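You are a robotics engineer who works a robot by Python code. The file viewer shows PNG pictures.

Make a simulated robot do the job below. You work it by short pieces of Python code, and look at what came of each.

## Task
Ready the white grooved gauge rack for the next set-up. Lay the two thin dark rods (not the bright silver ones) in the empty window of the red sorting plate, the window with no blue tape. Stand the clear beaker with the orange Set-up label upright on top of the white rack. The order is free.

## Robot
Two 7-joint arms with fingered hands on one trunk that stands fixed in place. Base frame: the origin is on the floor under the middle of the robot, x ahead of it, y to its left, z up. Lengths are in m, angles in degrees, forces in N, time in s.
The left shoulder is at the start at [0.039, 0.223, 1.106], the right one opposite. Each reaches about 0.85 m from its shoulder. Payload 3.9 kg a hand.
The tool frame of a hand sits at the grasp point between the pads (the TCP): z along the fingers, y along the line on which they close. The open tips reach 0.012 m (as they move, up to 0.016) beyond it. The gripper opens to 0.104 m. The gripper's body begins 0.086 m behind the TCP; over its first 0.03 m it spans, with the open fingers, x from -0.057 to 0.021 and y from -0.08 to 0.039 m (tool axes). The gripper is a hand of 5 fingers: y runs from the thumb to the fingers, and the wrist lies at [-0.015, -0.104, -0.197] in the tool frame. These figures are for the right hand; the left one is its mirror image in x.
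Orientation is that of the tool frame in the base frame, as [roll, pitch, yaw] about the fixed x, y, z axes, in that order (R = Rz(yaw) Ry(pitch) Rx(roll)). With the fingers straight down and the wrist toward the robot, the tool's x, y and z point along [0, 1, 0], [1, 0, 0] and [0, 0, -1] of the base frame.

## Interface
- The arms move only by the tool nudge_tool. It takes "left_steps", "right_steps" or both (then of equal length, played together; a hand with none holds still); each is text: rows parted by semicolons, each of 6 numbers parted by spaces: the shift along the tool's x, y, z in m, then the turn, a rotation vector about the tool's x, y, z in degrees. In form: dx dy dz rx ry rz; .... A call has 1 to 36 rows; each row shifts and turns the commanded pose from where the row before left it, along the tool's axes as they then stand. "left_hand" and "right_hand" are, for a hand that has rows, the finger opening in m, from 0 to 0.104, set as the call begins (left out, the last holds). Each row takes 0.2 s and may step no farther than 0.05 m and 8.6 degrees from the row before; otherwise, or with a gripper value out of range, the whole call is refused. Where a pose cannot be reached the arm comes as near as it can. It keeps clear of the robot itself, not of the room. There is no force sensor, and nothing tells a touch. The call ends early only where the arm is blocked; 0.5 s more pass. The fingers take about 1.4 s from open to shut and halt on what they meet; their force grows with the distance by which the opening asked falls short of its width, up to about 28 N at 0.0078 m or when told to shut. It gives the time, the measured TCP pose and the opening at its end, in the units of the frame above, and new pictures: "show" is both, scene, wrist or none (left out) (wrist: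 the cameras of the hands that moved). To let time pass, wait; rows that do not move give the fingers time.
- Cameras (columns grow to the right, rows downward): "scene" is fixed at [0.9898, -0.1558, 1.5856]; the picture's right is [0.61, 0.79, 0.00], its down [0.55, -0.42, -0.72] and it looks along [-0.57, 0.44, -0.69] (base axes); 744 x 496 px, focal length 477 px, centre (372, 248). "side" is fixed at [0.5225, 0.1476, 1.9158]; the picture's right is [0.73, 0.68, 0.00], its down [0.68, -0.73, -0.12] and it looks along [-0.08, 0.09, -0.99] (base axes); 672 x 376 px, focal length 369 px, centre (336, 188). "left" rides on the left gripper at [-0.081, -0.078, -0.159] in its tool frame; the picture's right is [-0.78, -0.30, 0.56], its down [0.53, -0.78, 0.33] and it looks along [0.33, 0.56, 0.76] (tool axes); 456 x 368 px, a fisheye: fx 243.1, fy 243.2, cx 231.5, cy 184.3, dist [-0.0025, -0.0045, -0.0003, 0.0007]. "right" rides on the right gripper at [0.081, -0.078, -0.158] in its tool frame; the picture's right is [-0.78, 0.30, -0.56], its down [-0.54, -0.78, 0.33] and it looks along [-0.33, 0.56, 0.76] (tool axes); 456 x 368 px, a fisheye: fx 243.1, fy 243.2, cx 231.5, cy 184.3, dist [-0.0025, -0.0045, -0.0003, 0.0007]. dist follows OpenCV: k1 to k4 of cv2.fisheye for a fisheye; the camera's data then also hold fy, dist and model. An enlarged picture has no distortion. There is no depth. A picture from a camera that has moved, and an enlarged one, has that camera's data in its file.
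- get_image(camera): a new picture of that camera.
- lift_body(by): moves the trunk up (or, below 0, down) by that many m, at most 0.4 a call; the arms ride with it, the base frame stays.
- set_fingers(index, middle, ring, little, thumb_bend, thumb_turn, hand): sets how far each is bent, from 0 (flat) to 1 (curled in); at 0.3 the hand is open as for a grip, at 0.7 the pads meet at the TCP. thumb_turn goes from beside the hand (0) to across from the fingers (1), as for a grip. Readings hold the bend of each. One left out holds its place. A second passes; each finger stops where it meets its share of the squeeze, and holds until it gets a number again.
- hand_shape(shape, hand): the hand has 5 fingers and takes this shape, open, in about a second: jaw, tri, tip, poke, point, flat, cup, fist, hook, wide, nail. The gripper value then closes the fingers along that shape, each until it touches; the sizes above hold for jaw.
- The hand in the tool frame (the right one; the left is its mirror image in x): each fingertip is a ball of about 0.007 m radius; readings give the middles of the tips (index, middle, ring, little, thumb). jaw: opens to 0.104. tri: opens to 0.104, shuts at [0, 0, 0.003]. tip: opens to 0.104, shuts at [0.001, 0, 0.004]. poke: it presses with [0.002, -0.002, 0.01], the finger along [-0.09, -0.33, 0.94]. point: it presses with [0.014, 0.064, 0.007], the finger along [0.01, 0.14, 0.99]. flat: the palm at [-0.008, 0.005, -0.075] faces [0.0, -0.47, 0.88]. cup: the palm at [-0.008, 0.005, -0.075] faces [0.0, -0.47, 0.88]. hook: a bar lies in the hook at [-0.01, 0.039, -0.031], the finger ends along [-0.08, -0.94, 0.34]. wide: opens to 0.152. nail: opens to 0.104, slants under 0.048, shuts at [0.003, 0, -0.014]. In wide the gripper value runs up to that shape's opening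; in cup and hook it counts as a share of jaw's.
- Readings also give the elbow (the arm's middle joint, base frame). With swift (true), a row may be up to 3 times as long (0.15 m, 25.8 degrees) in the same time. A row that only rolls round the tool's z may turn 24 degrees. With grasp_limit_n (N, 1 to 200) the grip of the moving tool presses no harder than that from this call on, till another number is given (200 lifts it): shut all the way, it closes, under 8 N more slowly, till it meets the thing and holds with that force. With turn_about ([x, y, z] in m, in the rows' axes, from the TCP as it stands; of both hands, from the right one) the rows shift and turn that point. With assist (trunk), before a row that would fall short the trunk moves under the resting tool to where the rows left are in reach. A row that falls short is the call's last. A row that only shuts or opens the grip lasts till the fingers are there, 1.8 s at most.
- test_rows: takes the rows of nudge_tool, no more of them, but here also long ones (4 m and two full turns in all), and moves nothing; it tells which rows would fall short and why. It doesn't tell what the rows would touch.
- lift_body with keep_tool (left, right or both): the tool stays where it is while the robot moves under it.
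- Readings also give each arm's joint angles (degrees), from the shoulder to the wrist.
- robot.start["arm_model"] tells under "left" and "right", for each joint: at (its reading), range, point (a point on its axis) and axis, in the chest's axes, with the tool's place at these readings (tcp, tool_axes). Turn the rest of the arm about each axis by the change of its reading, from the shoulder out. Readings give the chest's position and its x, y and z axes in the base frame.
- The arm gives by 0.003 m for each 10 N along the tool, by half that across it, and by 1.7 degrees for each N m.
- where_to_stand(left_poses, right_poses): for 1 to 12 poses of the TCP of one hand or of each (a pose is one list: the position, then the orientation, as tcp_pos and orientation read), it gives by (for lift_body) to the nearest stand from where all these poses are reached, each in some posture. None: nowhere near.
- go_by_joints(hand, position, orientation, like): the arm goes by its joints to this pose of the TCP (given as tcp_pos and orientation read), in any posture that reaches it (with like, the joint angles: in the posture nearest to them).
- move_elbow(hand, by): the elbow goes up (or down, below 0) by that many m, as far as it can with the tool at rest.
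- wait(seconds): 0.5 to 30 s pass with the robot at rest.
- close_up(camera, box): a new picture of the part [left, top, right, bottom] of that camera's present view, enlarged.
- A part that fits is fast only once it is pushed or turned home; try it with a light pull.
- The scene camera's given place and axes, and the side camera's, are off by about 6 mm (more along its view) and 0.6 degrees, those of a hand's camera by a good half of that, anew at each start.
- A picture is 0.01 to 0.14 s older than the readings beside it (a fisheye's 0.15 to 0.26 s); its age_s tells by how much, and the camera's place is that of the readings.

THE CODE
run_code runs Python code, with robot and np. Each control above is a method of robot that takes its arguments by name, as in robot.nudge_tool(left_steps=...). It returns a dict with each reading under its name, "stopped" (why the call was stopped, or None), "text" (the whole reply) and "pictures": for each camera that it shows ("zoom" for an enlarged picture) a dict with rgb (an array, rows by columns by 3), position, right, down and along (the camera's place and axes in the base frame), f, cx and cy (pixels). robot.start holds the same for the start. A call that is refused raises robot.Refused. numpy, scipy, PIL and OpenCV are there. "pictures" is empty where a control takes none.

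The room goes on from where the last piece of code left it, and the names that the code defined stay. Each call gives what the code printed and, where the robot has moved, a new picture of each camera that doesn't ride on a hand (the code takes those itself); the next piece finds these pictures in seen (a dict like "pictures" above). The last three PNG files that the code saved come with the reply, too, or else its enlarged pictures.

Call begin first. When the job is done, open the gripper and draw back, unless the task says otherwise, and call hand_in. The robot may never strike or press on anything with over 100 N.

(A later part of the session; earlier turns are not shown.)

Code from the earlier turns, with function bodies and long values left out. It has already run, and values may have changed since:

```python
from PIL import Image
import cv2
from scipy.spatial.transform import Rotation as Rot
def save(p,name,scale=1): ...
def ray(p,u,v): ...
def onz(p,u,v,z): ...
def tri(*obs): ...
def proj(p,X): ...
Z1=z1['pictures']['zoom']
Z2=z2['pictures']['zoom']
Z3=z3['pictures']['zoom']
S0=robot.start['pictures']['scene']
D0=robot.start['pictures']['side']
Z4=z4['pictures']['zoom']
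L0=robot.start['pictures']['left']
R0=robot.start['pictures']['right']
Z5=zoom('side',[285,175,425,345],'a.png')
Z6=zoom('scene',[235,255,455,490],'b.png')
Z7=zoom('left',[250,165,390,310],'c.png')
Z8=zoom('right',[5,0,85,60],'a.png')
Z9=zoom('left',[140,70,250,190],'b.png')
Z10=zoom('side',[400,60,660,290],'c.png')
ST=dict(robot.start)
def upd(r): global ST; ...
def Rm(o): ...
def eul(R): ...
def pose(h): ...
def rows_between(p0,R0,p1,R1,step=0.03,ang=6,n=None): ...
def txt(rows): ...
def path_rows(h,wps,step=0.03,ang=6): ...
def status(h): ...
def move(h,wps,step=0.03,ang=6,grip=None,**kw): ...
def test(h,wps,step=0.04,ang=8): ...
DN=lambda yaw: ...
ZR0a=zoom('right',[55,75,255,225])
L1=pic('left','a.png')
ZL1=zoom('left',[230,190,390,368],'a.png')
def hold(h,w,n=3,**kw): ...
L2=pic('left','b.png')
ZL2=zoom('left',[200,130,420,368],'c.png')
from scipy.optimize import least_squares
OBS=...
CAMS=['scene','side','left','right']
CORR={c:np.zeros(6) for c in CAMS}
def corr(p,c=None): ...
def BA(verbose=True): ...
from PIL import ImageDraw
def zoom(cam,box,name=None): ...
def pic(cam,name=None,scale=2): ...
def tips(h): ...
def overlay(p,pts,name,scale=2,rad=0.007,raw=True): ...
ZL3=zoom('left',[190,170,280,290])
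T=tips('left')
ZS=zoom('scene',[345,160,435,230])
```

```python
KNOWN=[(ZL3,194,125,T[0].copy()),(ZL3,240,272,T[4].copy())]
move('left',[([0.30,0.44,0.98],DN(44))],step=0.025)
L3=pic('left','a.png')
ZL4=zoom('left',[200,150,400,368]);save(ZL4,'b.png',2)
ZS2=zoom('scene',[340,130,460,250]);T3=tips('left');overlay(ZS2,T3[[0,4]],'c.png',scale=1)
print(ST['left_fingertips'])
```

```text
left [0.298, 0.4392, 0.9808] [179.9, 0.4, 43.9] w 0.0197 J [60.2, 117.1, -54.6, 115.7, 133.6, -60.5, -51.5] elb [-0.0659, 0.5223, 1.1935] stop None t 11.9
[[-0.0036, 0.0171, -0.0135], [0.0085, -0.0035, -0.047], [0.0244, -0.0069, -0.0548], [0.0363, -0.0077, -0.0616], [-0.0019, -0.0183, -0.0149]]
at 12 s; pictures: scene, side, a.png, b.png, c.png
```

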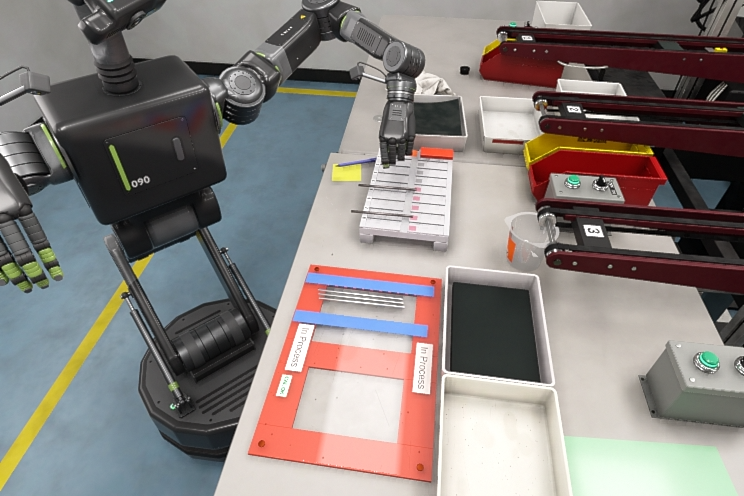

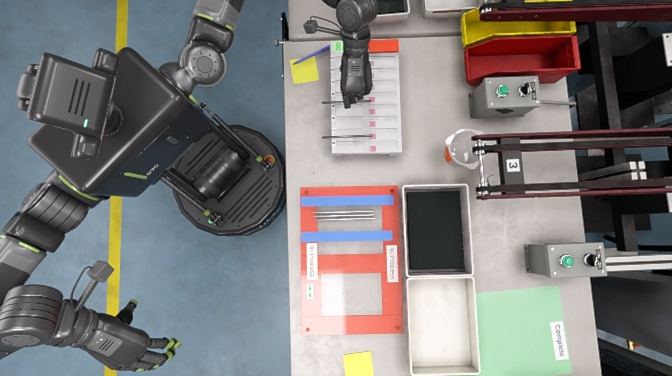

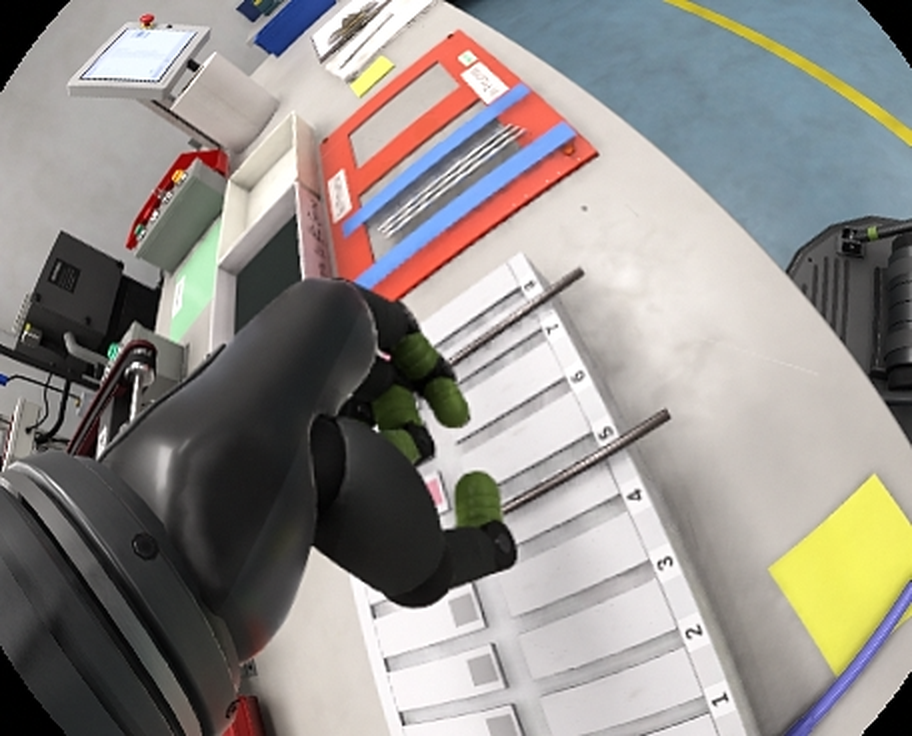

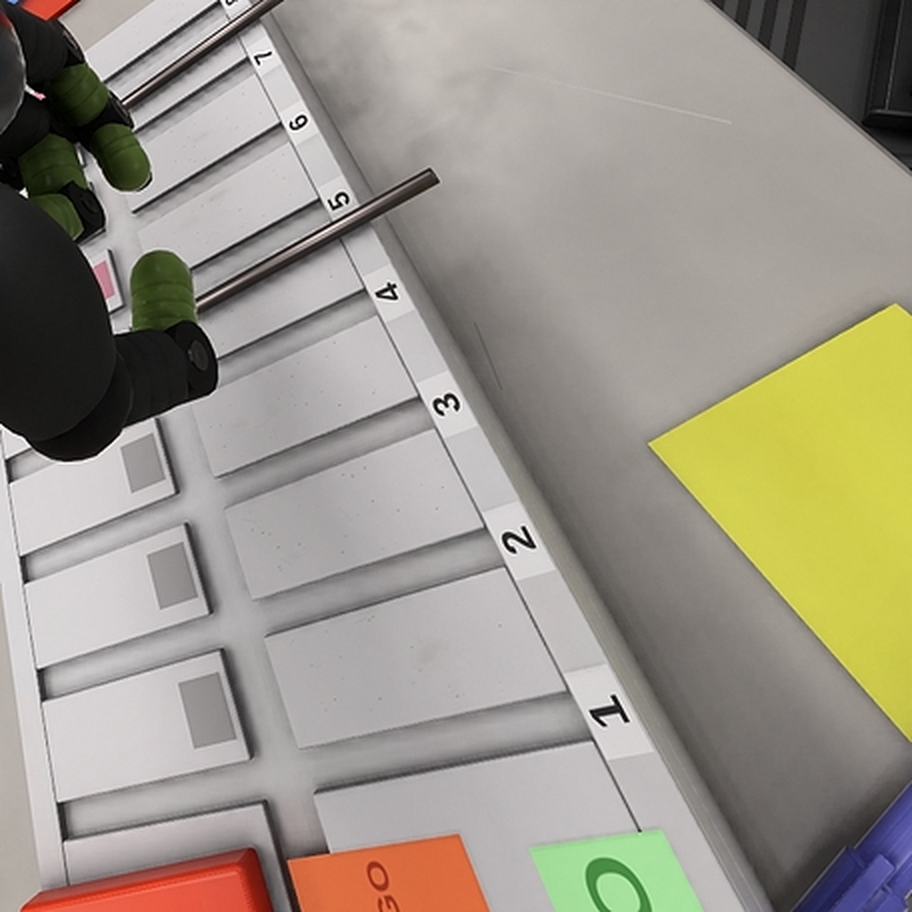

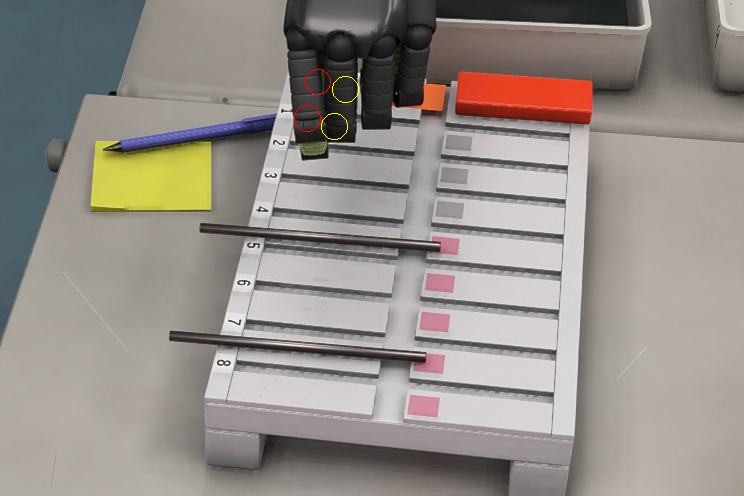

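```python
OBS['Aout']+=[(ZL4,434/2,177/2)]
OBS['Bout']+=[(L3,582/2,272/2)]
OBS['rackNL']+=[(L3,521/2,252/2)]
OBS['grey4']+=[(ZL4,142/2,463/2)]
OBS['dot']+=[(L3,584/2,208/2)]
OBS['note']+=[(ZL4,649/2,443/2)]
OBS['note2']+=[(ZL4,896/2,304/2)]
move('left',[([0.37,0.41,1.0],DN(110))],step=0.025,grip=0.104)
hold('left',0.104,2)
L4=pic('left','a.png')
T4=tips('left')
ZL5=zoom('left',[190,140,400,340]);overlay(ZL5,T4[[0,4]],'b.png')
ZS3=zoom('scene',[350,130,470,230]);overlay(ZS3,T4[[0,4]],'c.png',scale=1)
ZD3=zoom('side',[320,70,420,170])
```

```text
left [0.3726, 0.4119, 1.0005] [-179.9, 0.0, 110.1] w 0.104 J [20.6, 131.3, -19.6, 131.0, 85.3, -41.7, 63.9] elb [0.003, 0.4749, 1.3132] stop None t 15.5
left [0.3725, 0.4119, 1.0004] [179.9, -0.1, 110.0] w 0.104 J [20.6, 131.3, -19.6, 131.1, 85.3, -41.7, 63.9] elb [0.0031, 0.4741, 1.3158] stop None t 16.0
[[-0.001, 0.058, 0.0027], [0.0085, -0.0035, -0.047], [0.0244, -0.0069, -0.0548], [0.0363, -0.0077, -0.0616], [0.0, -0.0596, 0.0022]] [0.3, 0.93, 0.95, 0.96, 0.3, 0.97]
at 16 s; pictures: scene, side, a.png, b.png, c.png
```

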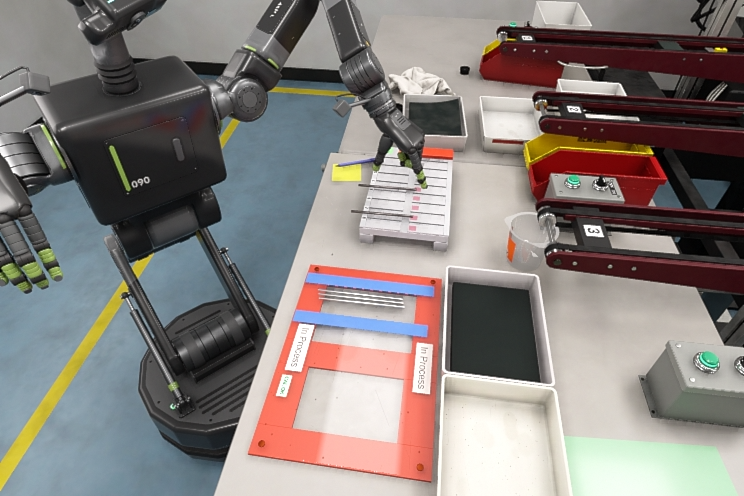

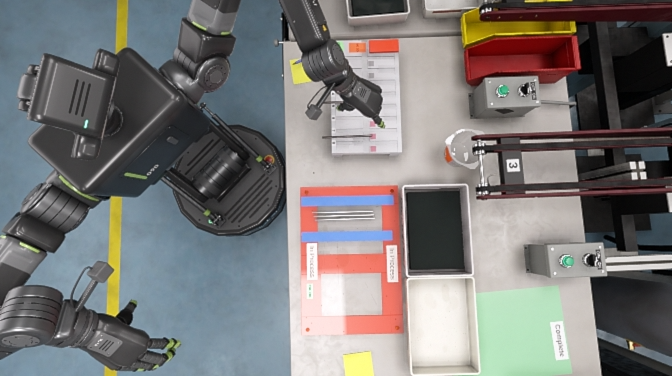

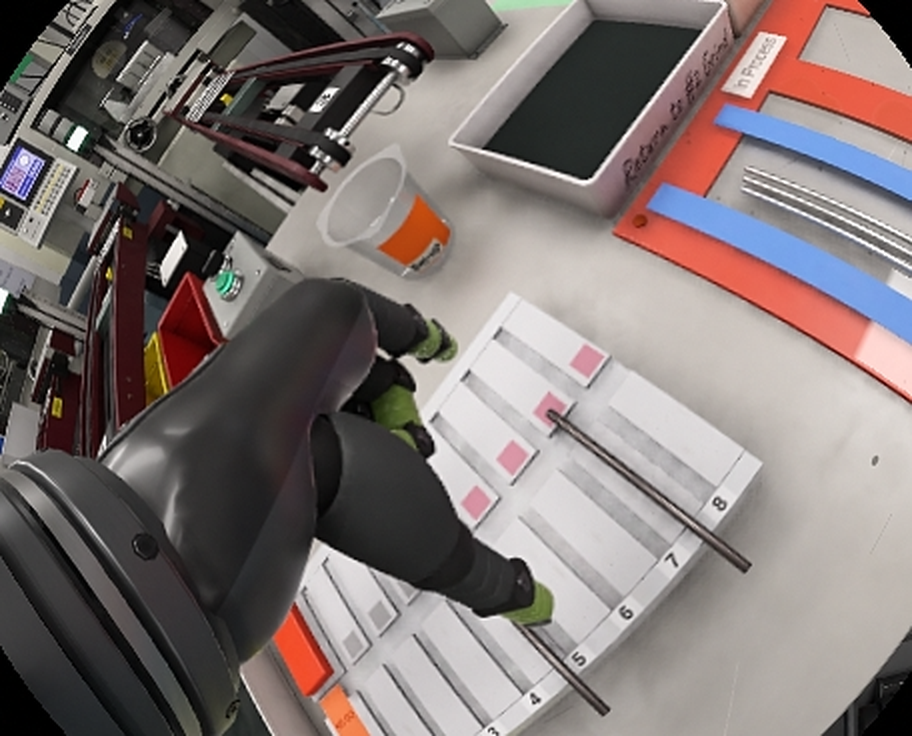

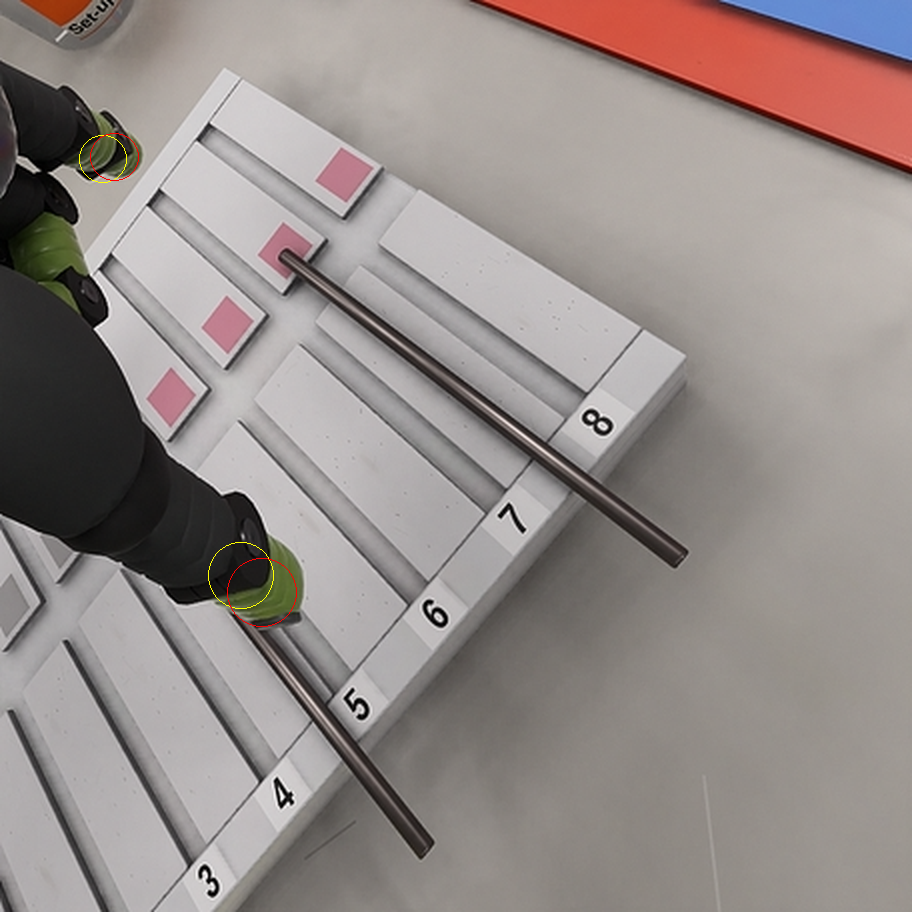

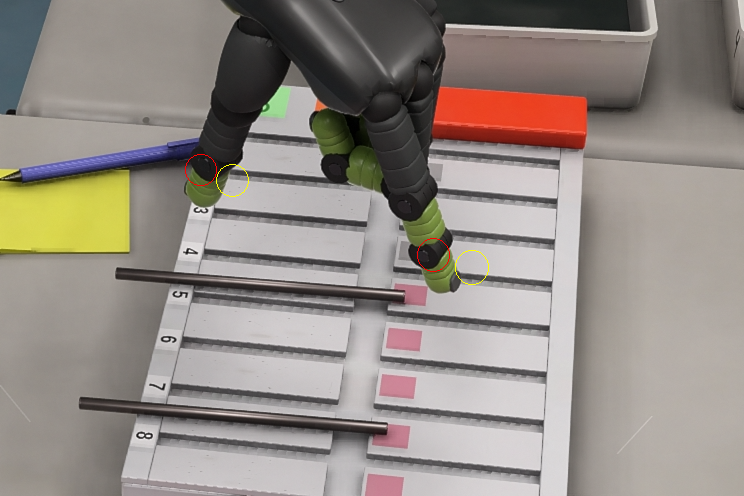

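```python
KNOWN+=[(ZS3,441,277,T4[0].copy()),(ZS3,203,190,T4[4].copy()),(ZL5,117/2,157/2,T4[0].copy()),(ZL5,266/2,590/2,T4[4].copy())]
OBS['Aout']+=[(ZL5,426/2,851/2)]
OBS['Bout']+=[(ZL5,680/2,559/2)]
OBS['Bin']+=[(ZL5,284/2,256/2)]
OBS['rackNL']+=[(ZL5,686/2,355/2)]
OBS['rackNR']+=[(ZL5,223/2,68/2)]
OBS['pink8']+=[(ZL5,343/2,174/2)]
OBS['pink5']+=[(ZL5,171/2,398/2)]
OBS['dot']+=[(L4,875/2,461/2)]
OBS['bolt2']+=[(L4,640/2,221/2)]
OBS['TR']+=[(L4,799/2,59/2)]
OBS['sp2']+=[(L4,398/2,144/2)]
def BA(verbose=True):
    names=list(OBS);X0=np.array([tri(*OBS[n])[0] for n in names])
    # per-view pose noise for wrist cameras
    keys=sorted({tuple(np.round(p['position'],4)) for n in names for p,_,_ in OBS[n] if p['cam'] in('left','right')})
    ki={k:i for i,k in enumerate(keys)};nv=len(keys)
    def cc(p,x):
        c=x[6*CAMS.index(p['cam']):][:6].copy();k=tuple(np.round(p['position'],4))
        if k in ki and p['cam'] in('left','right'): c+=x[24+6*ki[k]:][:6]
        return c
    def res(x):
        P=x[24+6*nv:].reshape(-1,3);out=[];cache={}
        for i,c in enumerate(CAMS):
            s=1 if c in('scene','side') else 0.6
            out+=list(x[6*i:6*i+3]/(np.array([.005,.005,.012])*s))+list(x[6*i+3:6*i+6]/(np.radians(.5)*s))
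        V=x[24:24+6*nv].reshape(-1,6);out+=list((V[:,:3]/0.0005).ravel())+list((V[:,3:]/np.radians(.1)).ravel())
        for n,X in zip(names,P):
            for p,u,v in OBS[n]:
                if id(p) not in cache: cache[id(p)]=corr(p,cc(p,x))
                sg=1.0 if p['cam'] in('scene','side') else max(0.7,p['f']*0.002)
                out+=list((proj(cache[id(p)],X)-[u,v])/sg)
        for p,u,v,X in KNOWN:
            q=corr(p,x[6*CAMS.index(p['cam']):][:6]);sg=0.001*p['f']/np.linalg.norm(X-p['position'])
            out+=list((proj(q,X)-[u,v])/sg)
        return np.array(out)
    s=least_squares(res,np.r_[np.zeros(24+6*nv),X0.ravel()],x_scale=0.01)
    for i,c in enumerate(CAMS):
        CORR[c]=s.x[6*i:6*i+6]
        if verbose: print(c,(CORR[c][:3]*1000).round(1),np.degrees(CORR[c][3:]).round(2))
    PT=dict(zip(names,s.x[24+6*nv:].reshape(-1,3)))
    if verbose:
      print('cost',s.cost)
      for n in names: print(n,PT[n].round(4),[round(float(np.linalg.norm(proj(corr(p,cc(p,s.x)),PT[n])-[u,v])),1) for p,u,v in OBS[n]])
      for p,u,v,X in KNOWN: print(p['cam'],((proj(corr(p),X)-[u,v])/p['f']*np.linalg.norm(X-p['position'])*1000).round(1))
    return PT
PT=BA()
```

```text
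scene [  2.1   0.4 -18.1] [0.02 0.54 0.02]
side [0.6 0.7 3.2] [-0.01  0.25  0.26]
left [-3.7 -0.7  3.2] [-0.15 -0.2  -0.11]
right [1.3 1.7 1.7] [-0.2  -0.03  0.09]
cost 73.29376019759653
Aout [0.249  0.3919 0.912 ] [0.4, 0.2, 0.8, 0.8, 1.0, 0.6, 0.7]
Bout [0.3182 0.3193 0.9113] [1.2, 0.4, 1.2, 0.4, 1.6, 0.2, 0.7]
Ain [0.3481 0.4901 0.9112] [0.7, 1.9, 0.8, 1.0]
Bin [0.4174 0.4179 0.9116] [0.1, 0.4, 0.8, 0.4]
rackNL [0.3678 0.3056 0.9069] [0.4, 0.4, 0.9, 1.0, 1.9, 0.8, 0.8]
rackNR [0.5089 0.44   0.9075] [0.2, 0.4, 1.7, 0.6, 0.8]
pink5 [0.3706 0.4698 0.9092] [0.3, 0.4, 0.3, 0.5, 0.3]
pink8 [0.4443 0.3923 0.9094] [0.6, 0.4, 0.7, 0.2, 0.5]
grey4 [0.3224 0.522  0.9088] [0.5, 1.0, 1.0, 0.5]
dot [0.3609 0.235  0.8595] [0.2, 0.8, 1.2, 0.3, 0.3, 0.5, 0.2, 0.4]
bolt1 [0.3852 0.1791 0.8678] [0.6, 0.8, 0.4, 0.5, 0.8, 0.3]
bolt2 [0.5622 0.3473 0.8687] [0.3, 0.5, 0.4, 0.5, 0.3]
bolt3 [0.8219 0.0756 0.8669] [0.5, 0.1, 0.5, 0.4]
bolt4 [ 0.6446 -0.0936  0.8668] [0.3, 0.3, 0.3, 0.4]
TL [0.5706 0.0396 0.8615] [0.8, 0.5, 0.8, 1.1, 0.7]
TR [0.6929 0.1548 0.8632] [1.6, 0.6, 0.4, 0.4, 0.8, 1.1]
BR [0.7716 0.0739 0.8606] [0.4, 0.9, 0.4, 0.4, 0.4]
BL [ 0.6492 -0.0421  0.8605] [0.7, 0.2, 0.2, 0.3, 0.3]
note [0.1805 0.4507 0.8595] [0.4, 0.7, 1.5, 0.5]
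note2 [0.1344 0.3898 0.8621] [1.3, 1.2, 0.8, 0.3]
sp1 [0.5766 0.5271 0.9529] [0.2, 0.2]
sp2 [0.6761 0.5184 0.953 ] [0.1, 0.0, 0.9, 0.1, 0.4]
left [ 2.1 -0.4]
left [1.  0.9]
scene [-0.8 -1.4]
scene [ 0.7 -1.2]
left [0.2 0.6]
left [-0.8 -1.3]
at 16 s; pictures: none, as the robot has not moved
```

```python
cB=(PT['Bout']+PT['Bin'])/2;dB=PT['Bin']-PT['Bout'];yawB=np.degrees(np.arctan2(dB[1],dB[0]));print(cB,yawB)
cA=(PT['Aout']+PT['Ain'])/2;dA=PT['Ain']-PT['Aout'];yawA=np.degrees(np.arctan2(dA[1],dA[0]));print(cA,yawA)
ZLb=zoom('left',[140,50,260,170])
gB=cB+0.003*dB/np.linalg.norm(dB)
move('left',[([gB[0],gB[1],0.97],DN(yawB))],step=0.02,grip=0.017)
hold('left',0.017,2)
move('left',[([gB[0],gB[1],0.925],DN(yawB))],step=0.01)
hold('left',0.017,2)
T=tips('left');print(T[[0,4]])
Za=zoom('left',[190,170,340,320]);overlay(Za,T[[0,4]],'a.png',raw=False)
Zb=zoom('scene',[340,175,440,245]);overlay(Zb,T[[0,4]],'b.png',scale=1,raw=False)
```

```text
[0.36780127 0.36863831 0.91143042] 44.84511049636462
[0.2985839  0.44099688 0.91161589] 44.75056385100858
left [0.3711, 0.3702, 0.9676] [179.8, 0.2, 45.0] w 0.0172 J [39.0, 103.4, -29.9, 118.3, 119.3, -54.8, -29.7] elb [0.0156, 0.5451, 1.1706] stop None t 18.6
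left [0.3707, 0.3706, 0.968] [179.9, 0.3, 45.2] w 0.0172 J [39.0, 103.5, -30.0, 118.2, 119.4, -54.8, -29.7] elb [0.017, 0.546, 1.1693] stop None t 19.1
[[-0.0026, 0.0159, -0.0142], [0.0085, -0.0035, -0.047], [0.0244, -0.0069, -0.0548], [0.0357, -0.0079, -0.0609], [-0.0028, -0.0162, -0.0146]] [0.73, 0.93, 0.95, 0.96, 0.5, 1.0]
left [0.3703, 0.3704, 0.9249] [-179.7, 0.0, 44.6] w 0.0172 J [37.0, 102.5, -35.6, 119.0, 116.2, -48.8, -32.0] elb [0.0217, 0.5438, 1.1657] stop None t 20.6
left [0.3704, 0.3704, 0.9252] [-179.8, 0.0, 44.6] w 0.0172 J [37.0, 102.5, -35.6, 119.0, 116.2, -48.8, -32.0] elb [0.0217, 0.5438, 1.1657] stop None t 21.1
[[-0.0026, 0.0159, -0.0142], [0.0085, -0.0035, -0.047], [0.0244, -0.0069, -0.0548], [0.0357, -0.0079, -0.0609], [-0.0028, -0.0162, -0.0146]] [0.73, 0.93, 0.95, 0.96, 0.5, 1.0]
[[0.3797477  0.35721796 0.93934441]
 [0.3570673  0.37993244 0.93985646]]
at 21 s; pictures: scene, side, a.png, b.png
```

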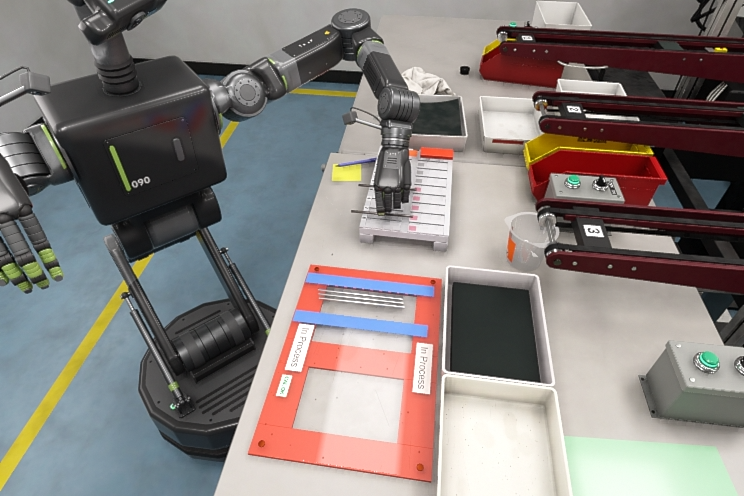

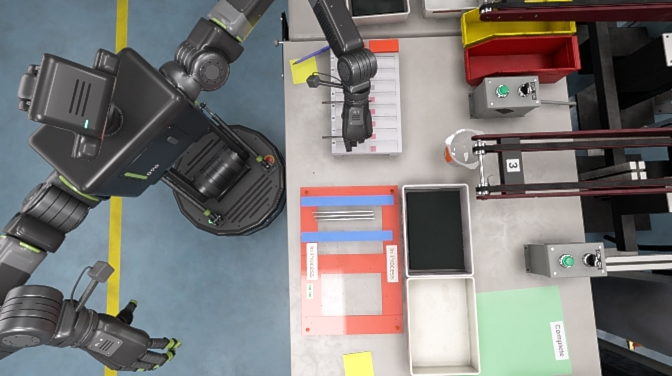

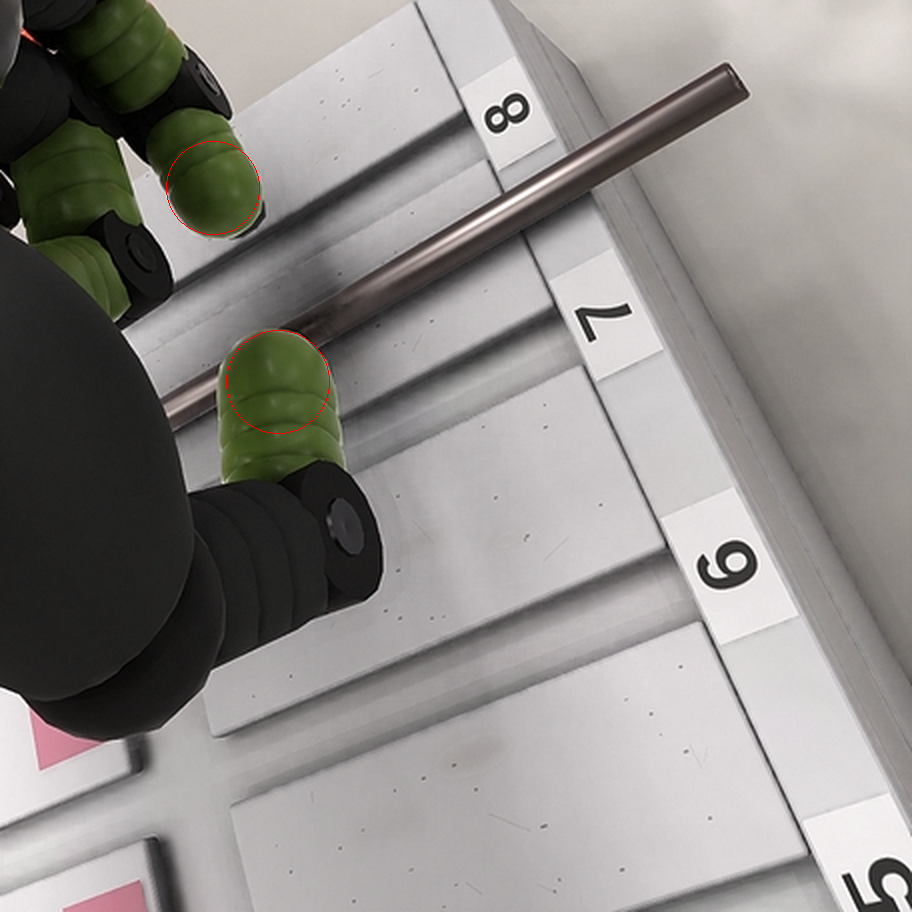

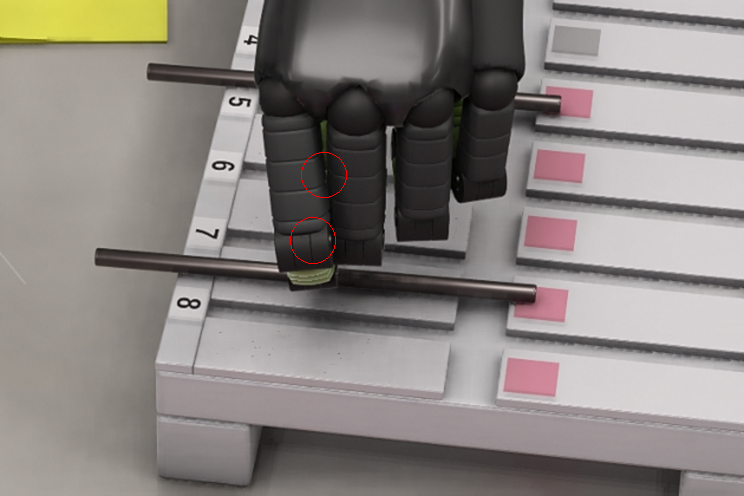

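```python
print(proj(corr(Za),PT['Bout'])*2, onz(corr(Za),737/2,80/2,0.9114), onz(corr(Za),175/2,411/2,0.9114))
def rel(h,d,n=1,rest=1,**kw):
    p,R=pose(h);dd=R.T@np.array(d,float)/n
    r=upd(robot.nudge_tool(**{h+'_steps':txt([list(dd)+[0,0,0]]*n+[[0]*6]*rest)},**kw))
    print(ST[h+'_tcp_pos'],ST[h+'_orientation'],ST[h+'_width'],ST[h+'_fingertips'][0],ST[h+'_fingertips'][4],ST[h+'_bend'],r['stopped']);return r
rel('left',[0,0,-0.017],3)
rel('left',[0,0,-0.003])
T=tips('left');print(T[[0,4]])
Za=zoom('left',[190,170,310,290]);overlay(Za,T[[0,4]],'a.png',raw=False)
Zb=zoom('scene',[340,175,440,245]);overlay(Zb,T[[0,4]],'b.png',scale=1,raw=False)
```

```text
[741.7018121   84.88511375] [0.31899928 0.31878605 0.9114    ] [0.39359934 0.39329354 0.9114    ]
[0.3694, 0.3704, 0.9066] [-179.8, 0.0, 44.6] 0.0172 [-0.0026, 0.0159, -0.0142] [-0.0028, -0.0162, -0.0146] [0.73, 0.93, 0.95, 0.96, 0.5, 1.0] None
[0.3696, 0.37, 0.9035] [-179.7, 0.0, 44.6] 0.0172 [-0.0026, 0.0159, -0.0142] [-0.0028, -0.0162, -0.0146] [0.73, 0.93, 0.95, 0.96, 0.5, 1.0] None
[[0.37896502 0.3568004  0.91761655]
 [0.35628528 0.3795142  0.91818462]]
at 23 s; pictures: scene, side, a.png, b.png
```

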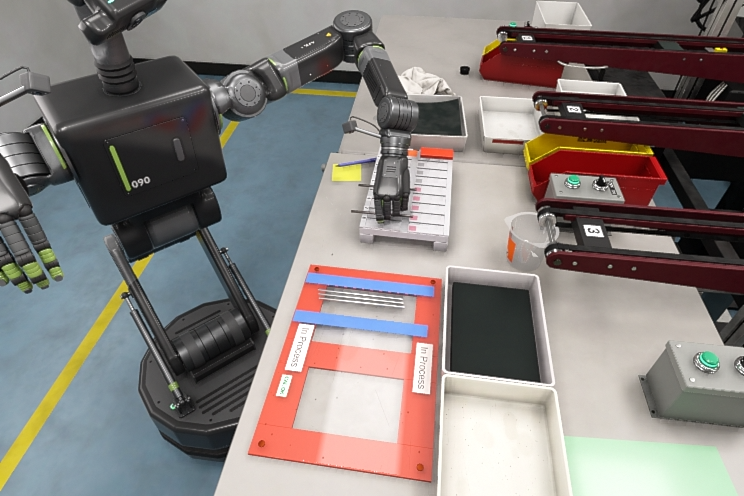

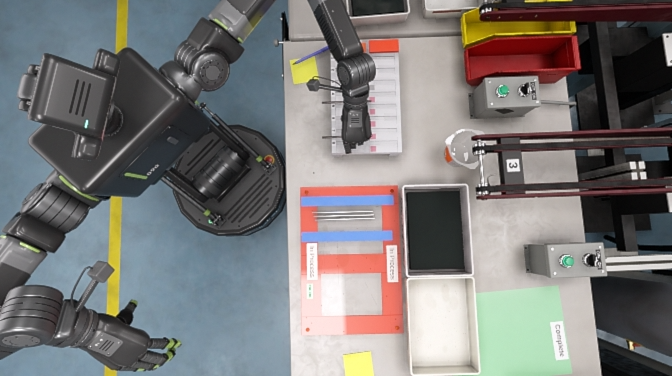

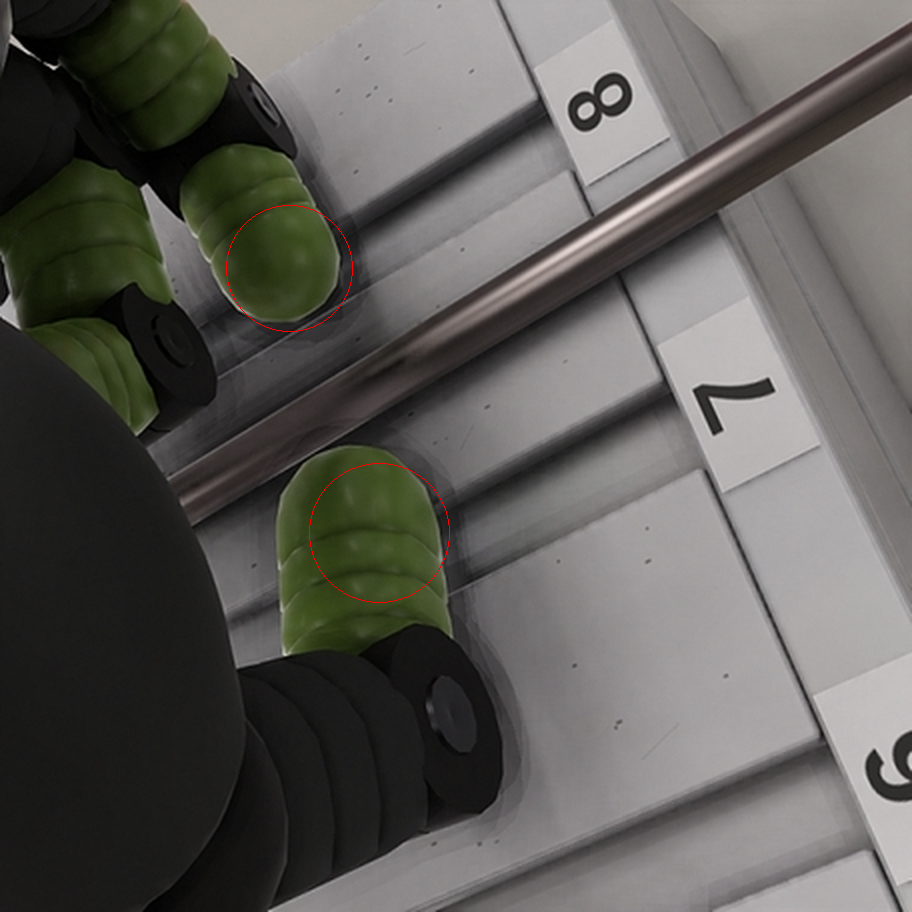

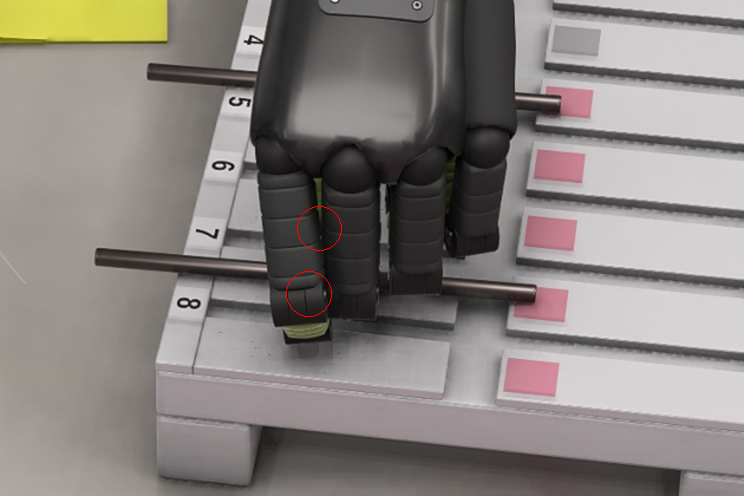

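```python
print(Za['position'])
def settle(h,t=0.5):
    r=upd(robot.wait(seconds=t));print(ST[h+'_tcp_pos'],ST[h+'_orientation'],ST[h+'_width'],ST[h+'_fingertips'][0],ST[h+'_fingertips'][4],ST[h+'_bend'])
settle('left')
T=tips('left');print(T[[0,4]])
Za2=zoom('left',[190,170,310,290]);overlay(Za2,T[[0,4]],'a.png',raw=False);print(Za2['position'])
p,R=pose('left');print(R.T@(Za2['position']-p),R.T@(Za['position']-p))
```

```text
[0.2583 0.3673 1.0647]
[0.3696, 0.37, 0.9036] [-179.8, 0.0, 44.6] 0.0172 [-0.0026, 0.0159, -0.0142] [-0.0028, -0.0162, -0.0146] [0.73, 0.93, 0.95, 0.96, 0.5, 1.0]
[[0.3789477  0.35681796 0.91774441]
 [0.3562673  0.37953244 0.91825646]]
[0.2583 0.3673 1.0647]
[-0.08114431 -0.07678904 -0.16083294] [-0.08114431 -0.07678904 -0.16083294]
at 23 s; pictures: scene, side, a.png
```

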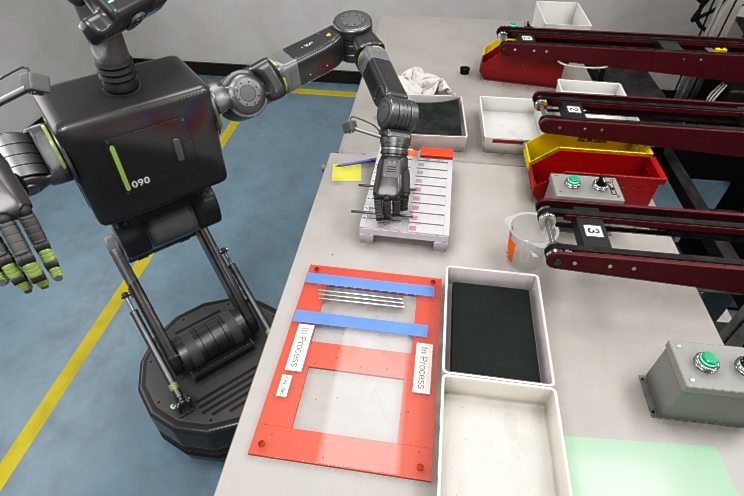

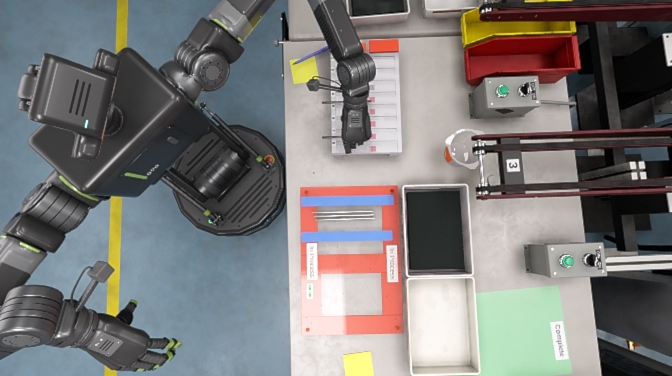

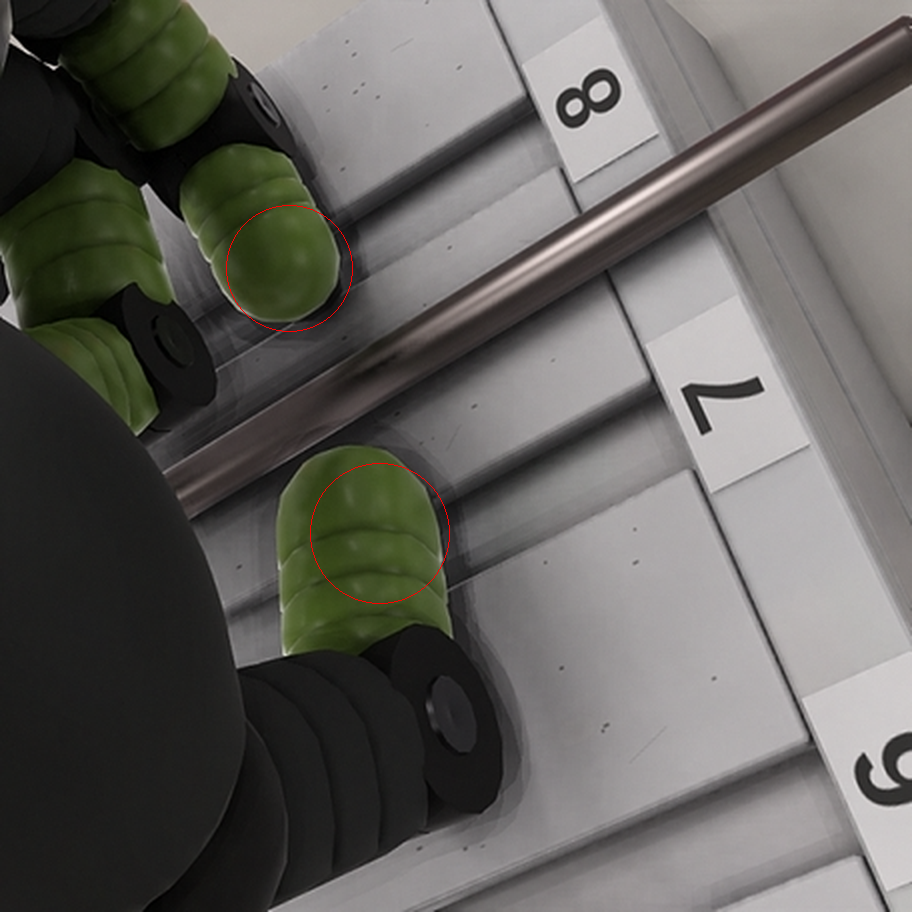

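```python
def track(a,b,box):
    x0,y0,x1,y1=box
    A=cv2.cvtColor(a['rgb'],cv2.COLOR_RGB2GRAY);B=cv2.cvtColor(b['rgb'],cv2.COLOR_RGB2GRAY)
    t=A[y0:y1,x0:x1];m=cv2.matchTemplate(B,t,cv2.TM_CCOEFF_NORMED);_,mv,_,(x,y)=cv2.minMaxLoc(m)
    def sub(a,b,c): return 0.5*(a-c)/(a-2*b+c)
    dx=sub(*m[y,x-1:x+2]) if 0<x<m.shape[1]-1 else 0;dy=sub(*m[y-1:y+2,x]) if 0<y<m.shape[0]-1 else 0
    return np.round([x+dx-x0,y+dy-y0,mv],2)
prev=Za2
for i in range(3):
    rel('left',[0,0,-0.0015],1,1);settle('left')
    z=zoom('left',[190,170,310,290])
    print('  7:',track(Za2,z,(330,175,390,225)),' thumb',track(Za2,z,(150,235,215,320)),' index',track(Za2,z,(100,75,160,145)))
save(z,'a.png',2)
```

```text
[0.3696, 0.3706, 0.9037] [-179.8, 0.0, 44.6] 0.0173 [-0.003, 0.0149, -0.0142] [-0.0028, -0.0162, -0.0146] [0.73, 0.93, 0.95, 0.96, 0.5, 1.0] None
[0.3694, 0.3704, 0.9037] [-179.8, 0.0, 44.6] 0.0172 [-0.003, 0.0149, -0.0142] [-0.0028, -0.0162, -0.0146] [0.73, 0.93, 0.95, 0.96, 0.5, 1.0]
  7: [-2.37  0.22  0.98]  thumb [-0.05  0.04  0.99]  index [-0.32  0.35  0.97]
[0.3697, 0.3703, 0.9035] [-179.8, 0.0, 44.6] 0.0169 [-0.003, 0.0149, -0.0142] [-0.0028, -0.0162, -0.0146] [0.73, 0.93, 0.95, 0.96, 0.5, 1.0] None
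[0.3697, 0.3702, 0.9035] [-179.9, 0.0, 44.7] 0.0171 [-0.003, 0.0149, -0.0142] [-0.0028, -0.0162, -0.0146] [0.73, 0.93, 0.95, 0.96, 0.5, 1.0]
  7: [-2.78  1.38  0.97]  thumb [-0.08  0.02  0.99]  index [-0.94  1.7   0.97]
[0.3696, 0.3703, 0.9036] [-180.0, -0.1, 44.7] 0.017 [-0.003, 0.0149, -0.0142] [-0.0028, -0.0162, -0.0146] [0.73, 0.93, 0.95, 0.96, 0.5, 1.0] None
[0.3694, 0.3704, 0.9036] [-180.0, 0.0, 44.7] 0.017 [-0.003, 0.0149, -0.0142] [-0.0028, -0.0162, -0.0146] [0.73, 0.93, 0.95, 0.96, 0.5, 1.0]
  7: [-3.17  0.75  0.99]  thumb [-0.06  0.01  0.99]  index [-1.19  1.22  0.97]
at 26 s; pictures: scene, side, a.png
```

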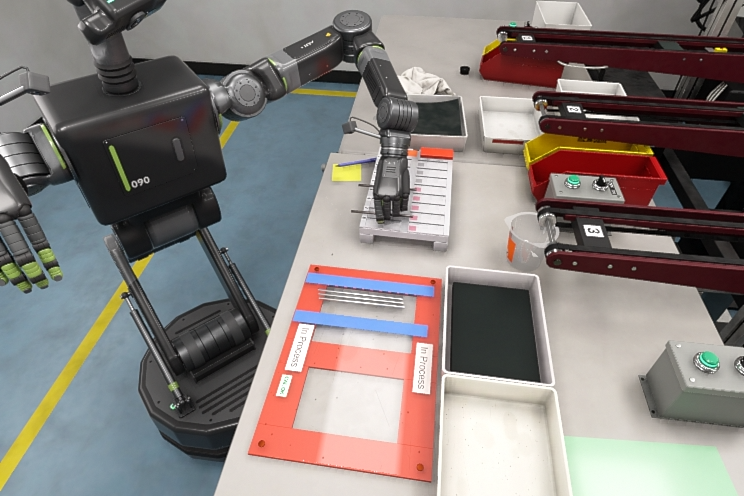

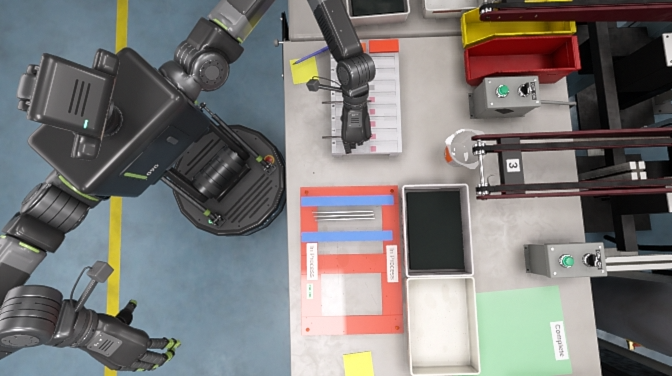

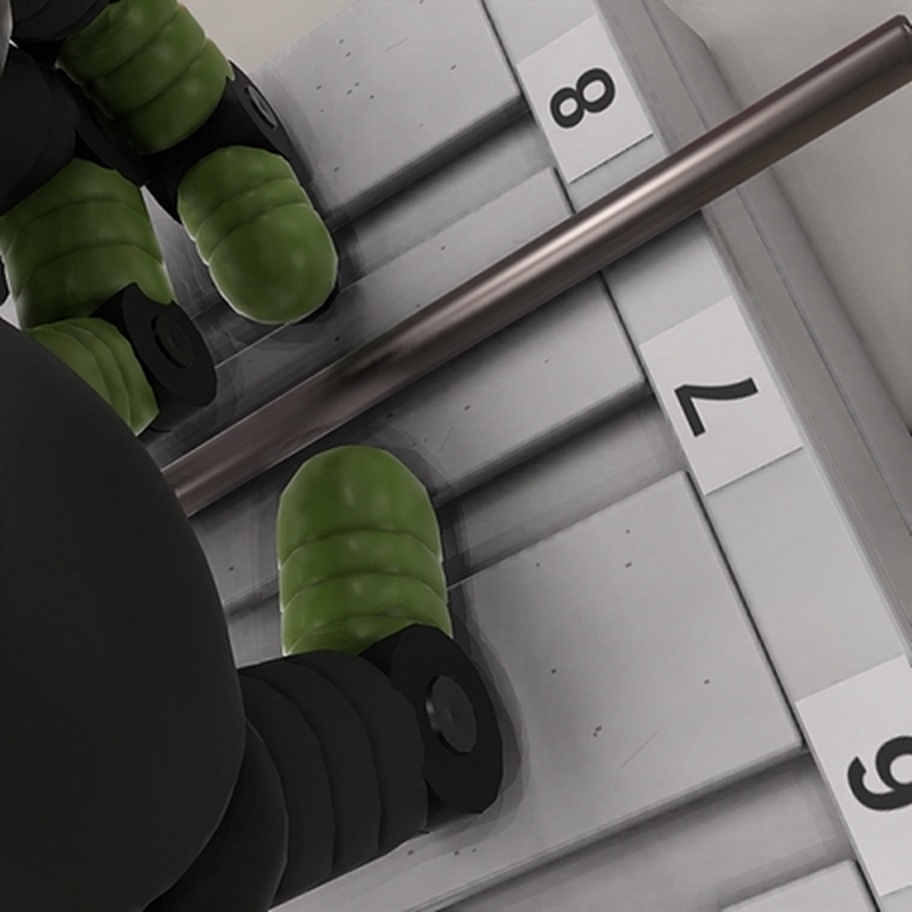

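```python
rel('left',[0,0,0.0035],1,1)
hold('left',0.0,3,grasp_limit_n=5);settle('left')
z=zoom('left',[190,170,310,290]);save(z,'a.png',2)
```

```text
[0.3699, 0.3689, 0.9052] [-179.8, 0.0, 44.7] 0.0175 [-0.0015, 0.0177, -0.0124] [-0.0029, -0.0176, -0.015] [0.71, 0.93, 0.95, 0.96, 0.5, 1.0] None
left [0.3692, 0.3705, 0.9045] [-179.7, -0.1, 44.7] w 0.0015 J [35.8, 101.8, -38.2, 119.3, 114.5, -45.6, -32.7] elb [0.0251, 0.544, 1.1606] stop None t 30.9
[[-0.0045, 0.0081, -0.0139], [0.009, -0.0042, -0.0528], [0.0243, -0.0066, -0.0606], [0.0357, -0.0077, -0.0667], [-0.0014, -0.0077, -0.0146]] [0.75, 0.97, 0.99, 1.0, 0.5, 1.0]
[0.3693, 0.3705, 0.9046] [-179.8, -0.1, 44.7] 0.0012 [-0.0035, 0.0086, -0.0132] [-0.0014, -0.0077, -0.0146] [0.75, 0.99, 1.0, 1.0, 0.5, 1.0]
at 31 s; pictures: scene, side, a.png
```

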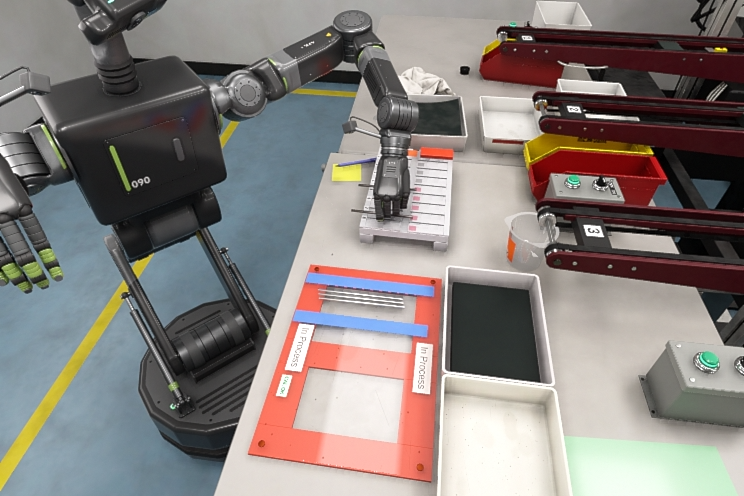

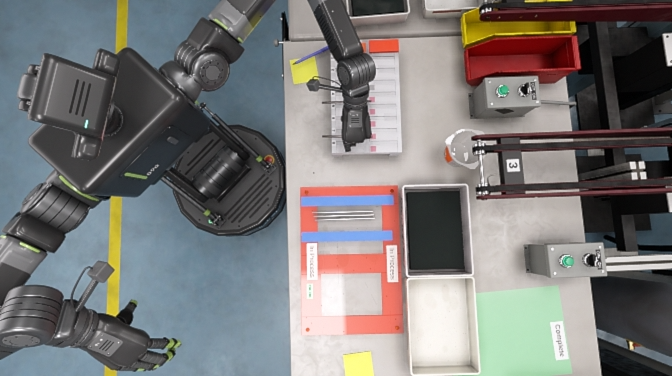

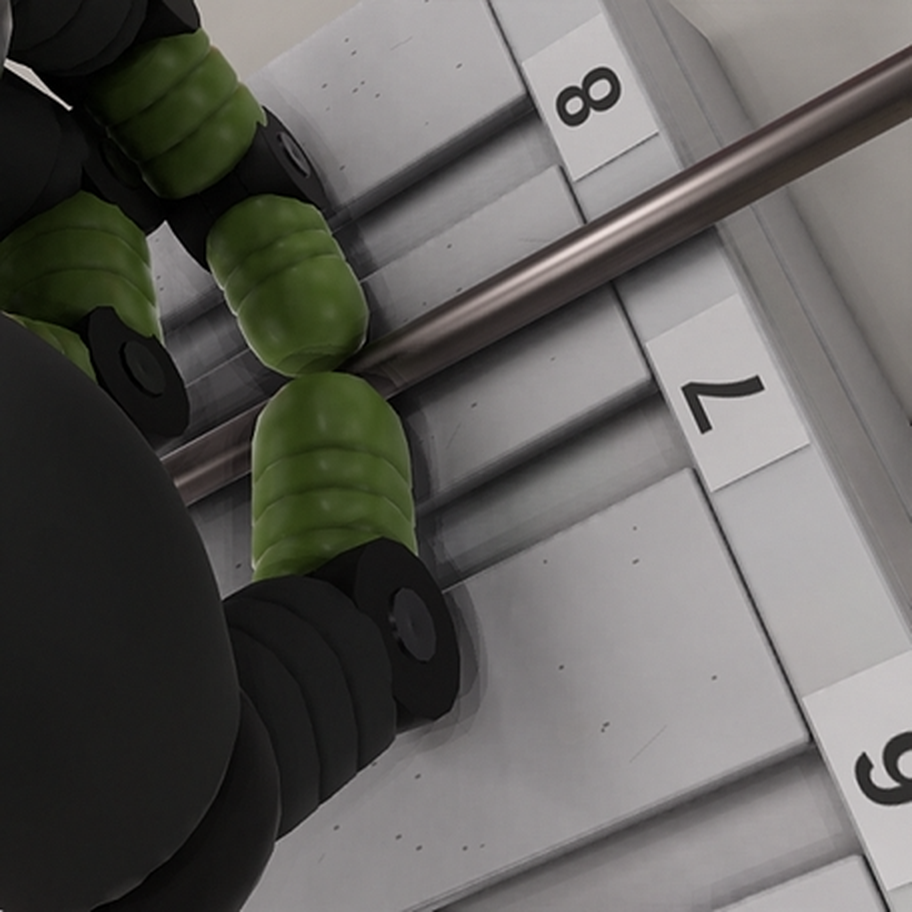

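```python
rel('left',[0,0,0.008],1,1);settle('left')
z=zoom('left',[190,150,350,310]);save(z,'a.png',2)
Zb=zoom('scene',[340,175,440,245],'b.png')
```

```text
[0.3702, 0.3706, 0.9113] [-179.8, -0.1, 44.7] 0.001 [-0.0035, 0.0086, -0.0132] [-0.0014, -0.0077, -0.0146] [0.75, 1.0, 1.0, 1.0, 0.5, 1.0] None
[0.3702, 0.3704, 0.9112] [-179.7, -0.1, 44.7] 0.001 [-0.0035, 0.0086, -0.0132] [-0.0014, -0.0077, -0.0146] [0.75, 1.0, 1.0, 1.0, 0.5, 1.0]
at 33 s; pictures: scene, side, a.png, b.png
```

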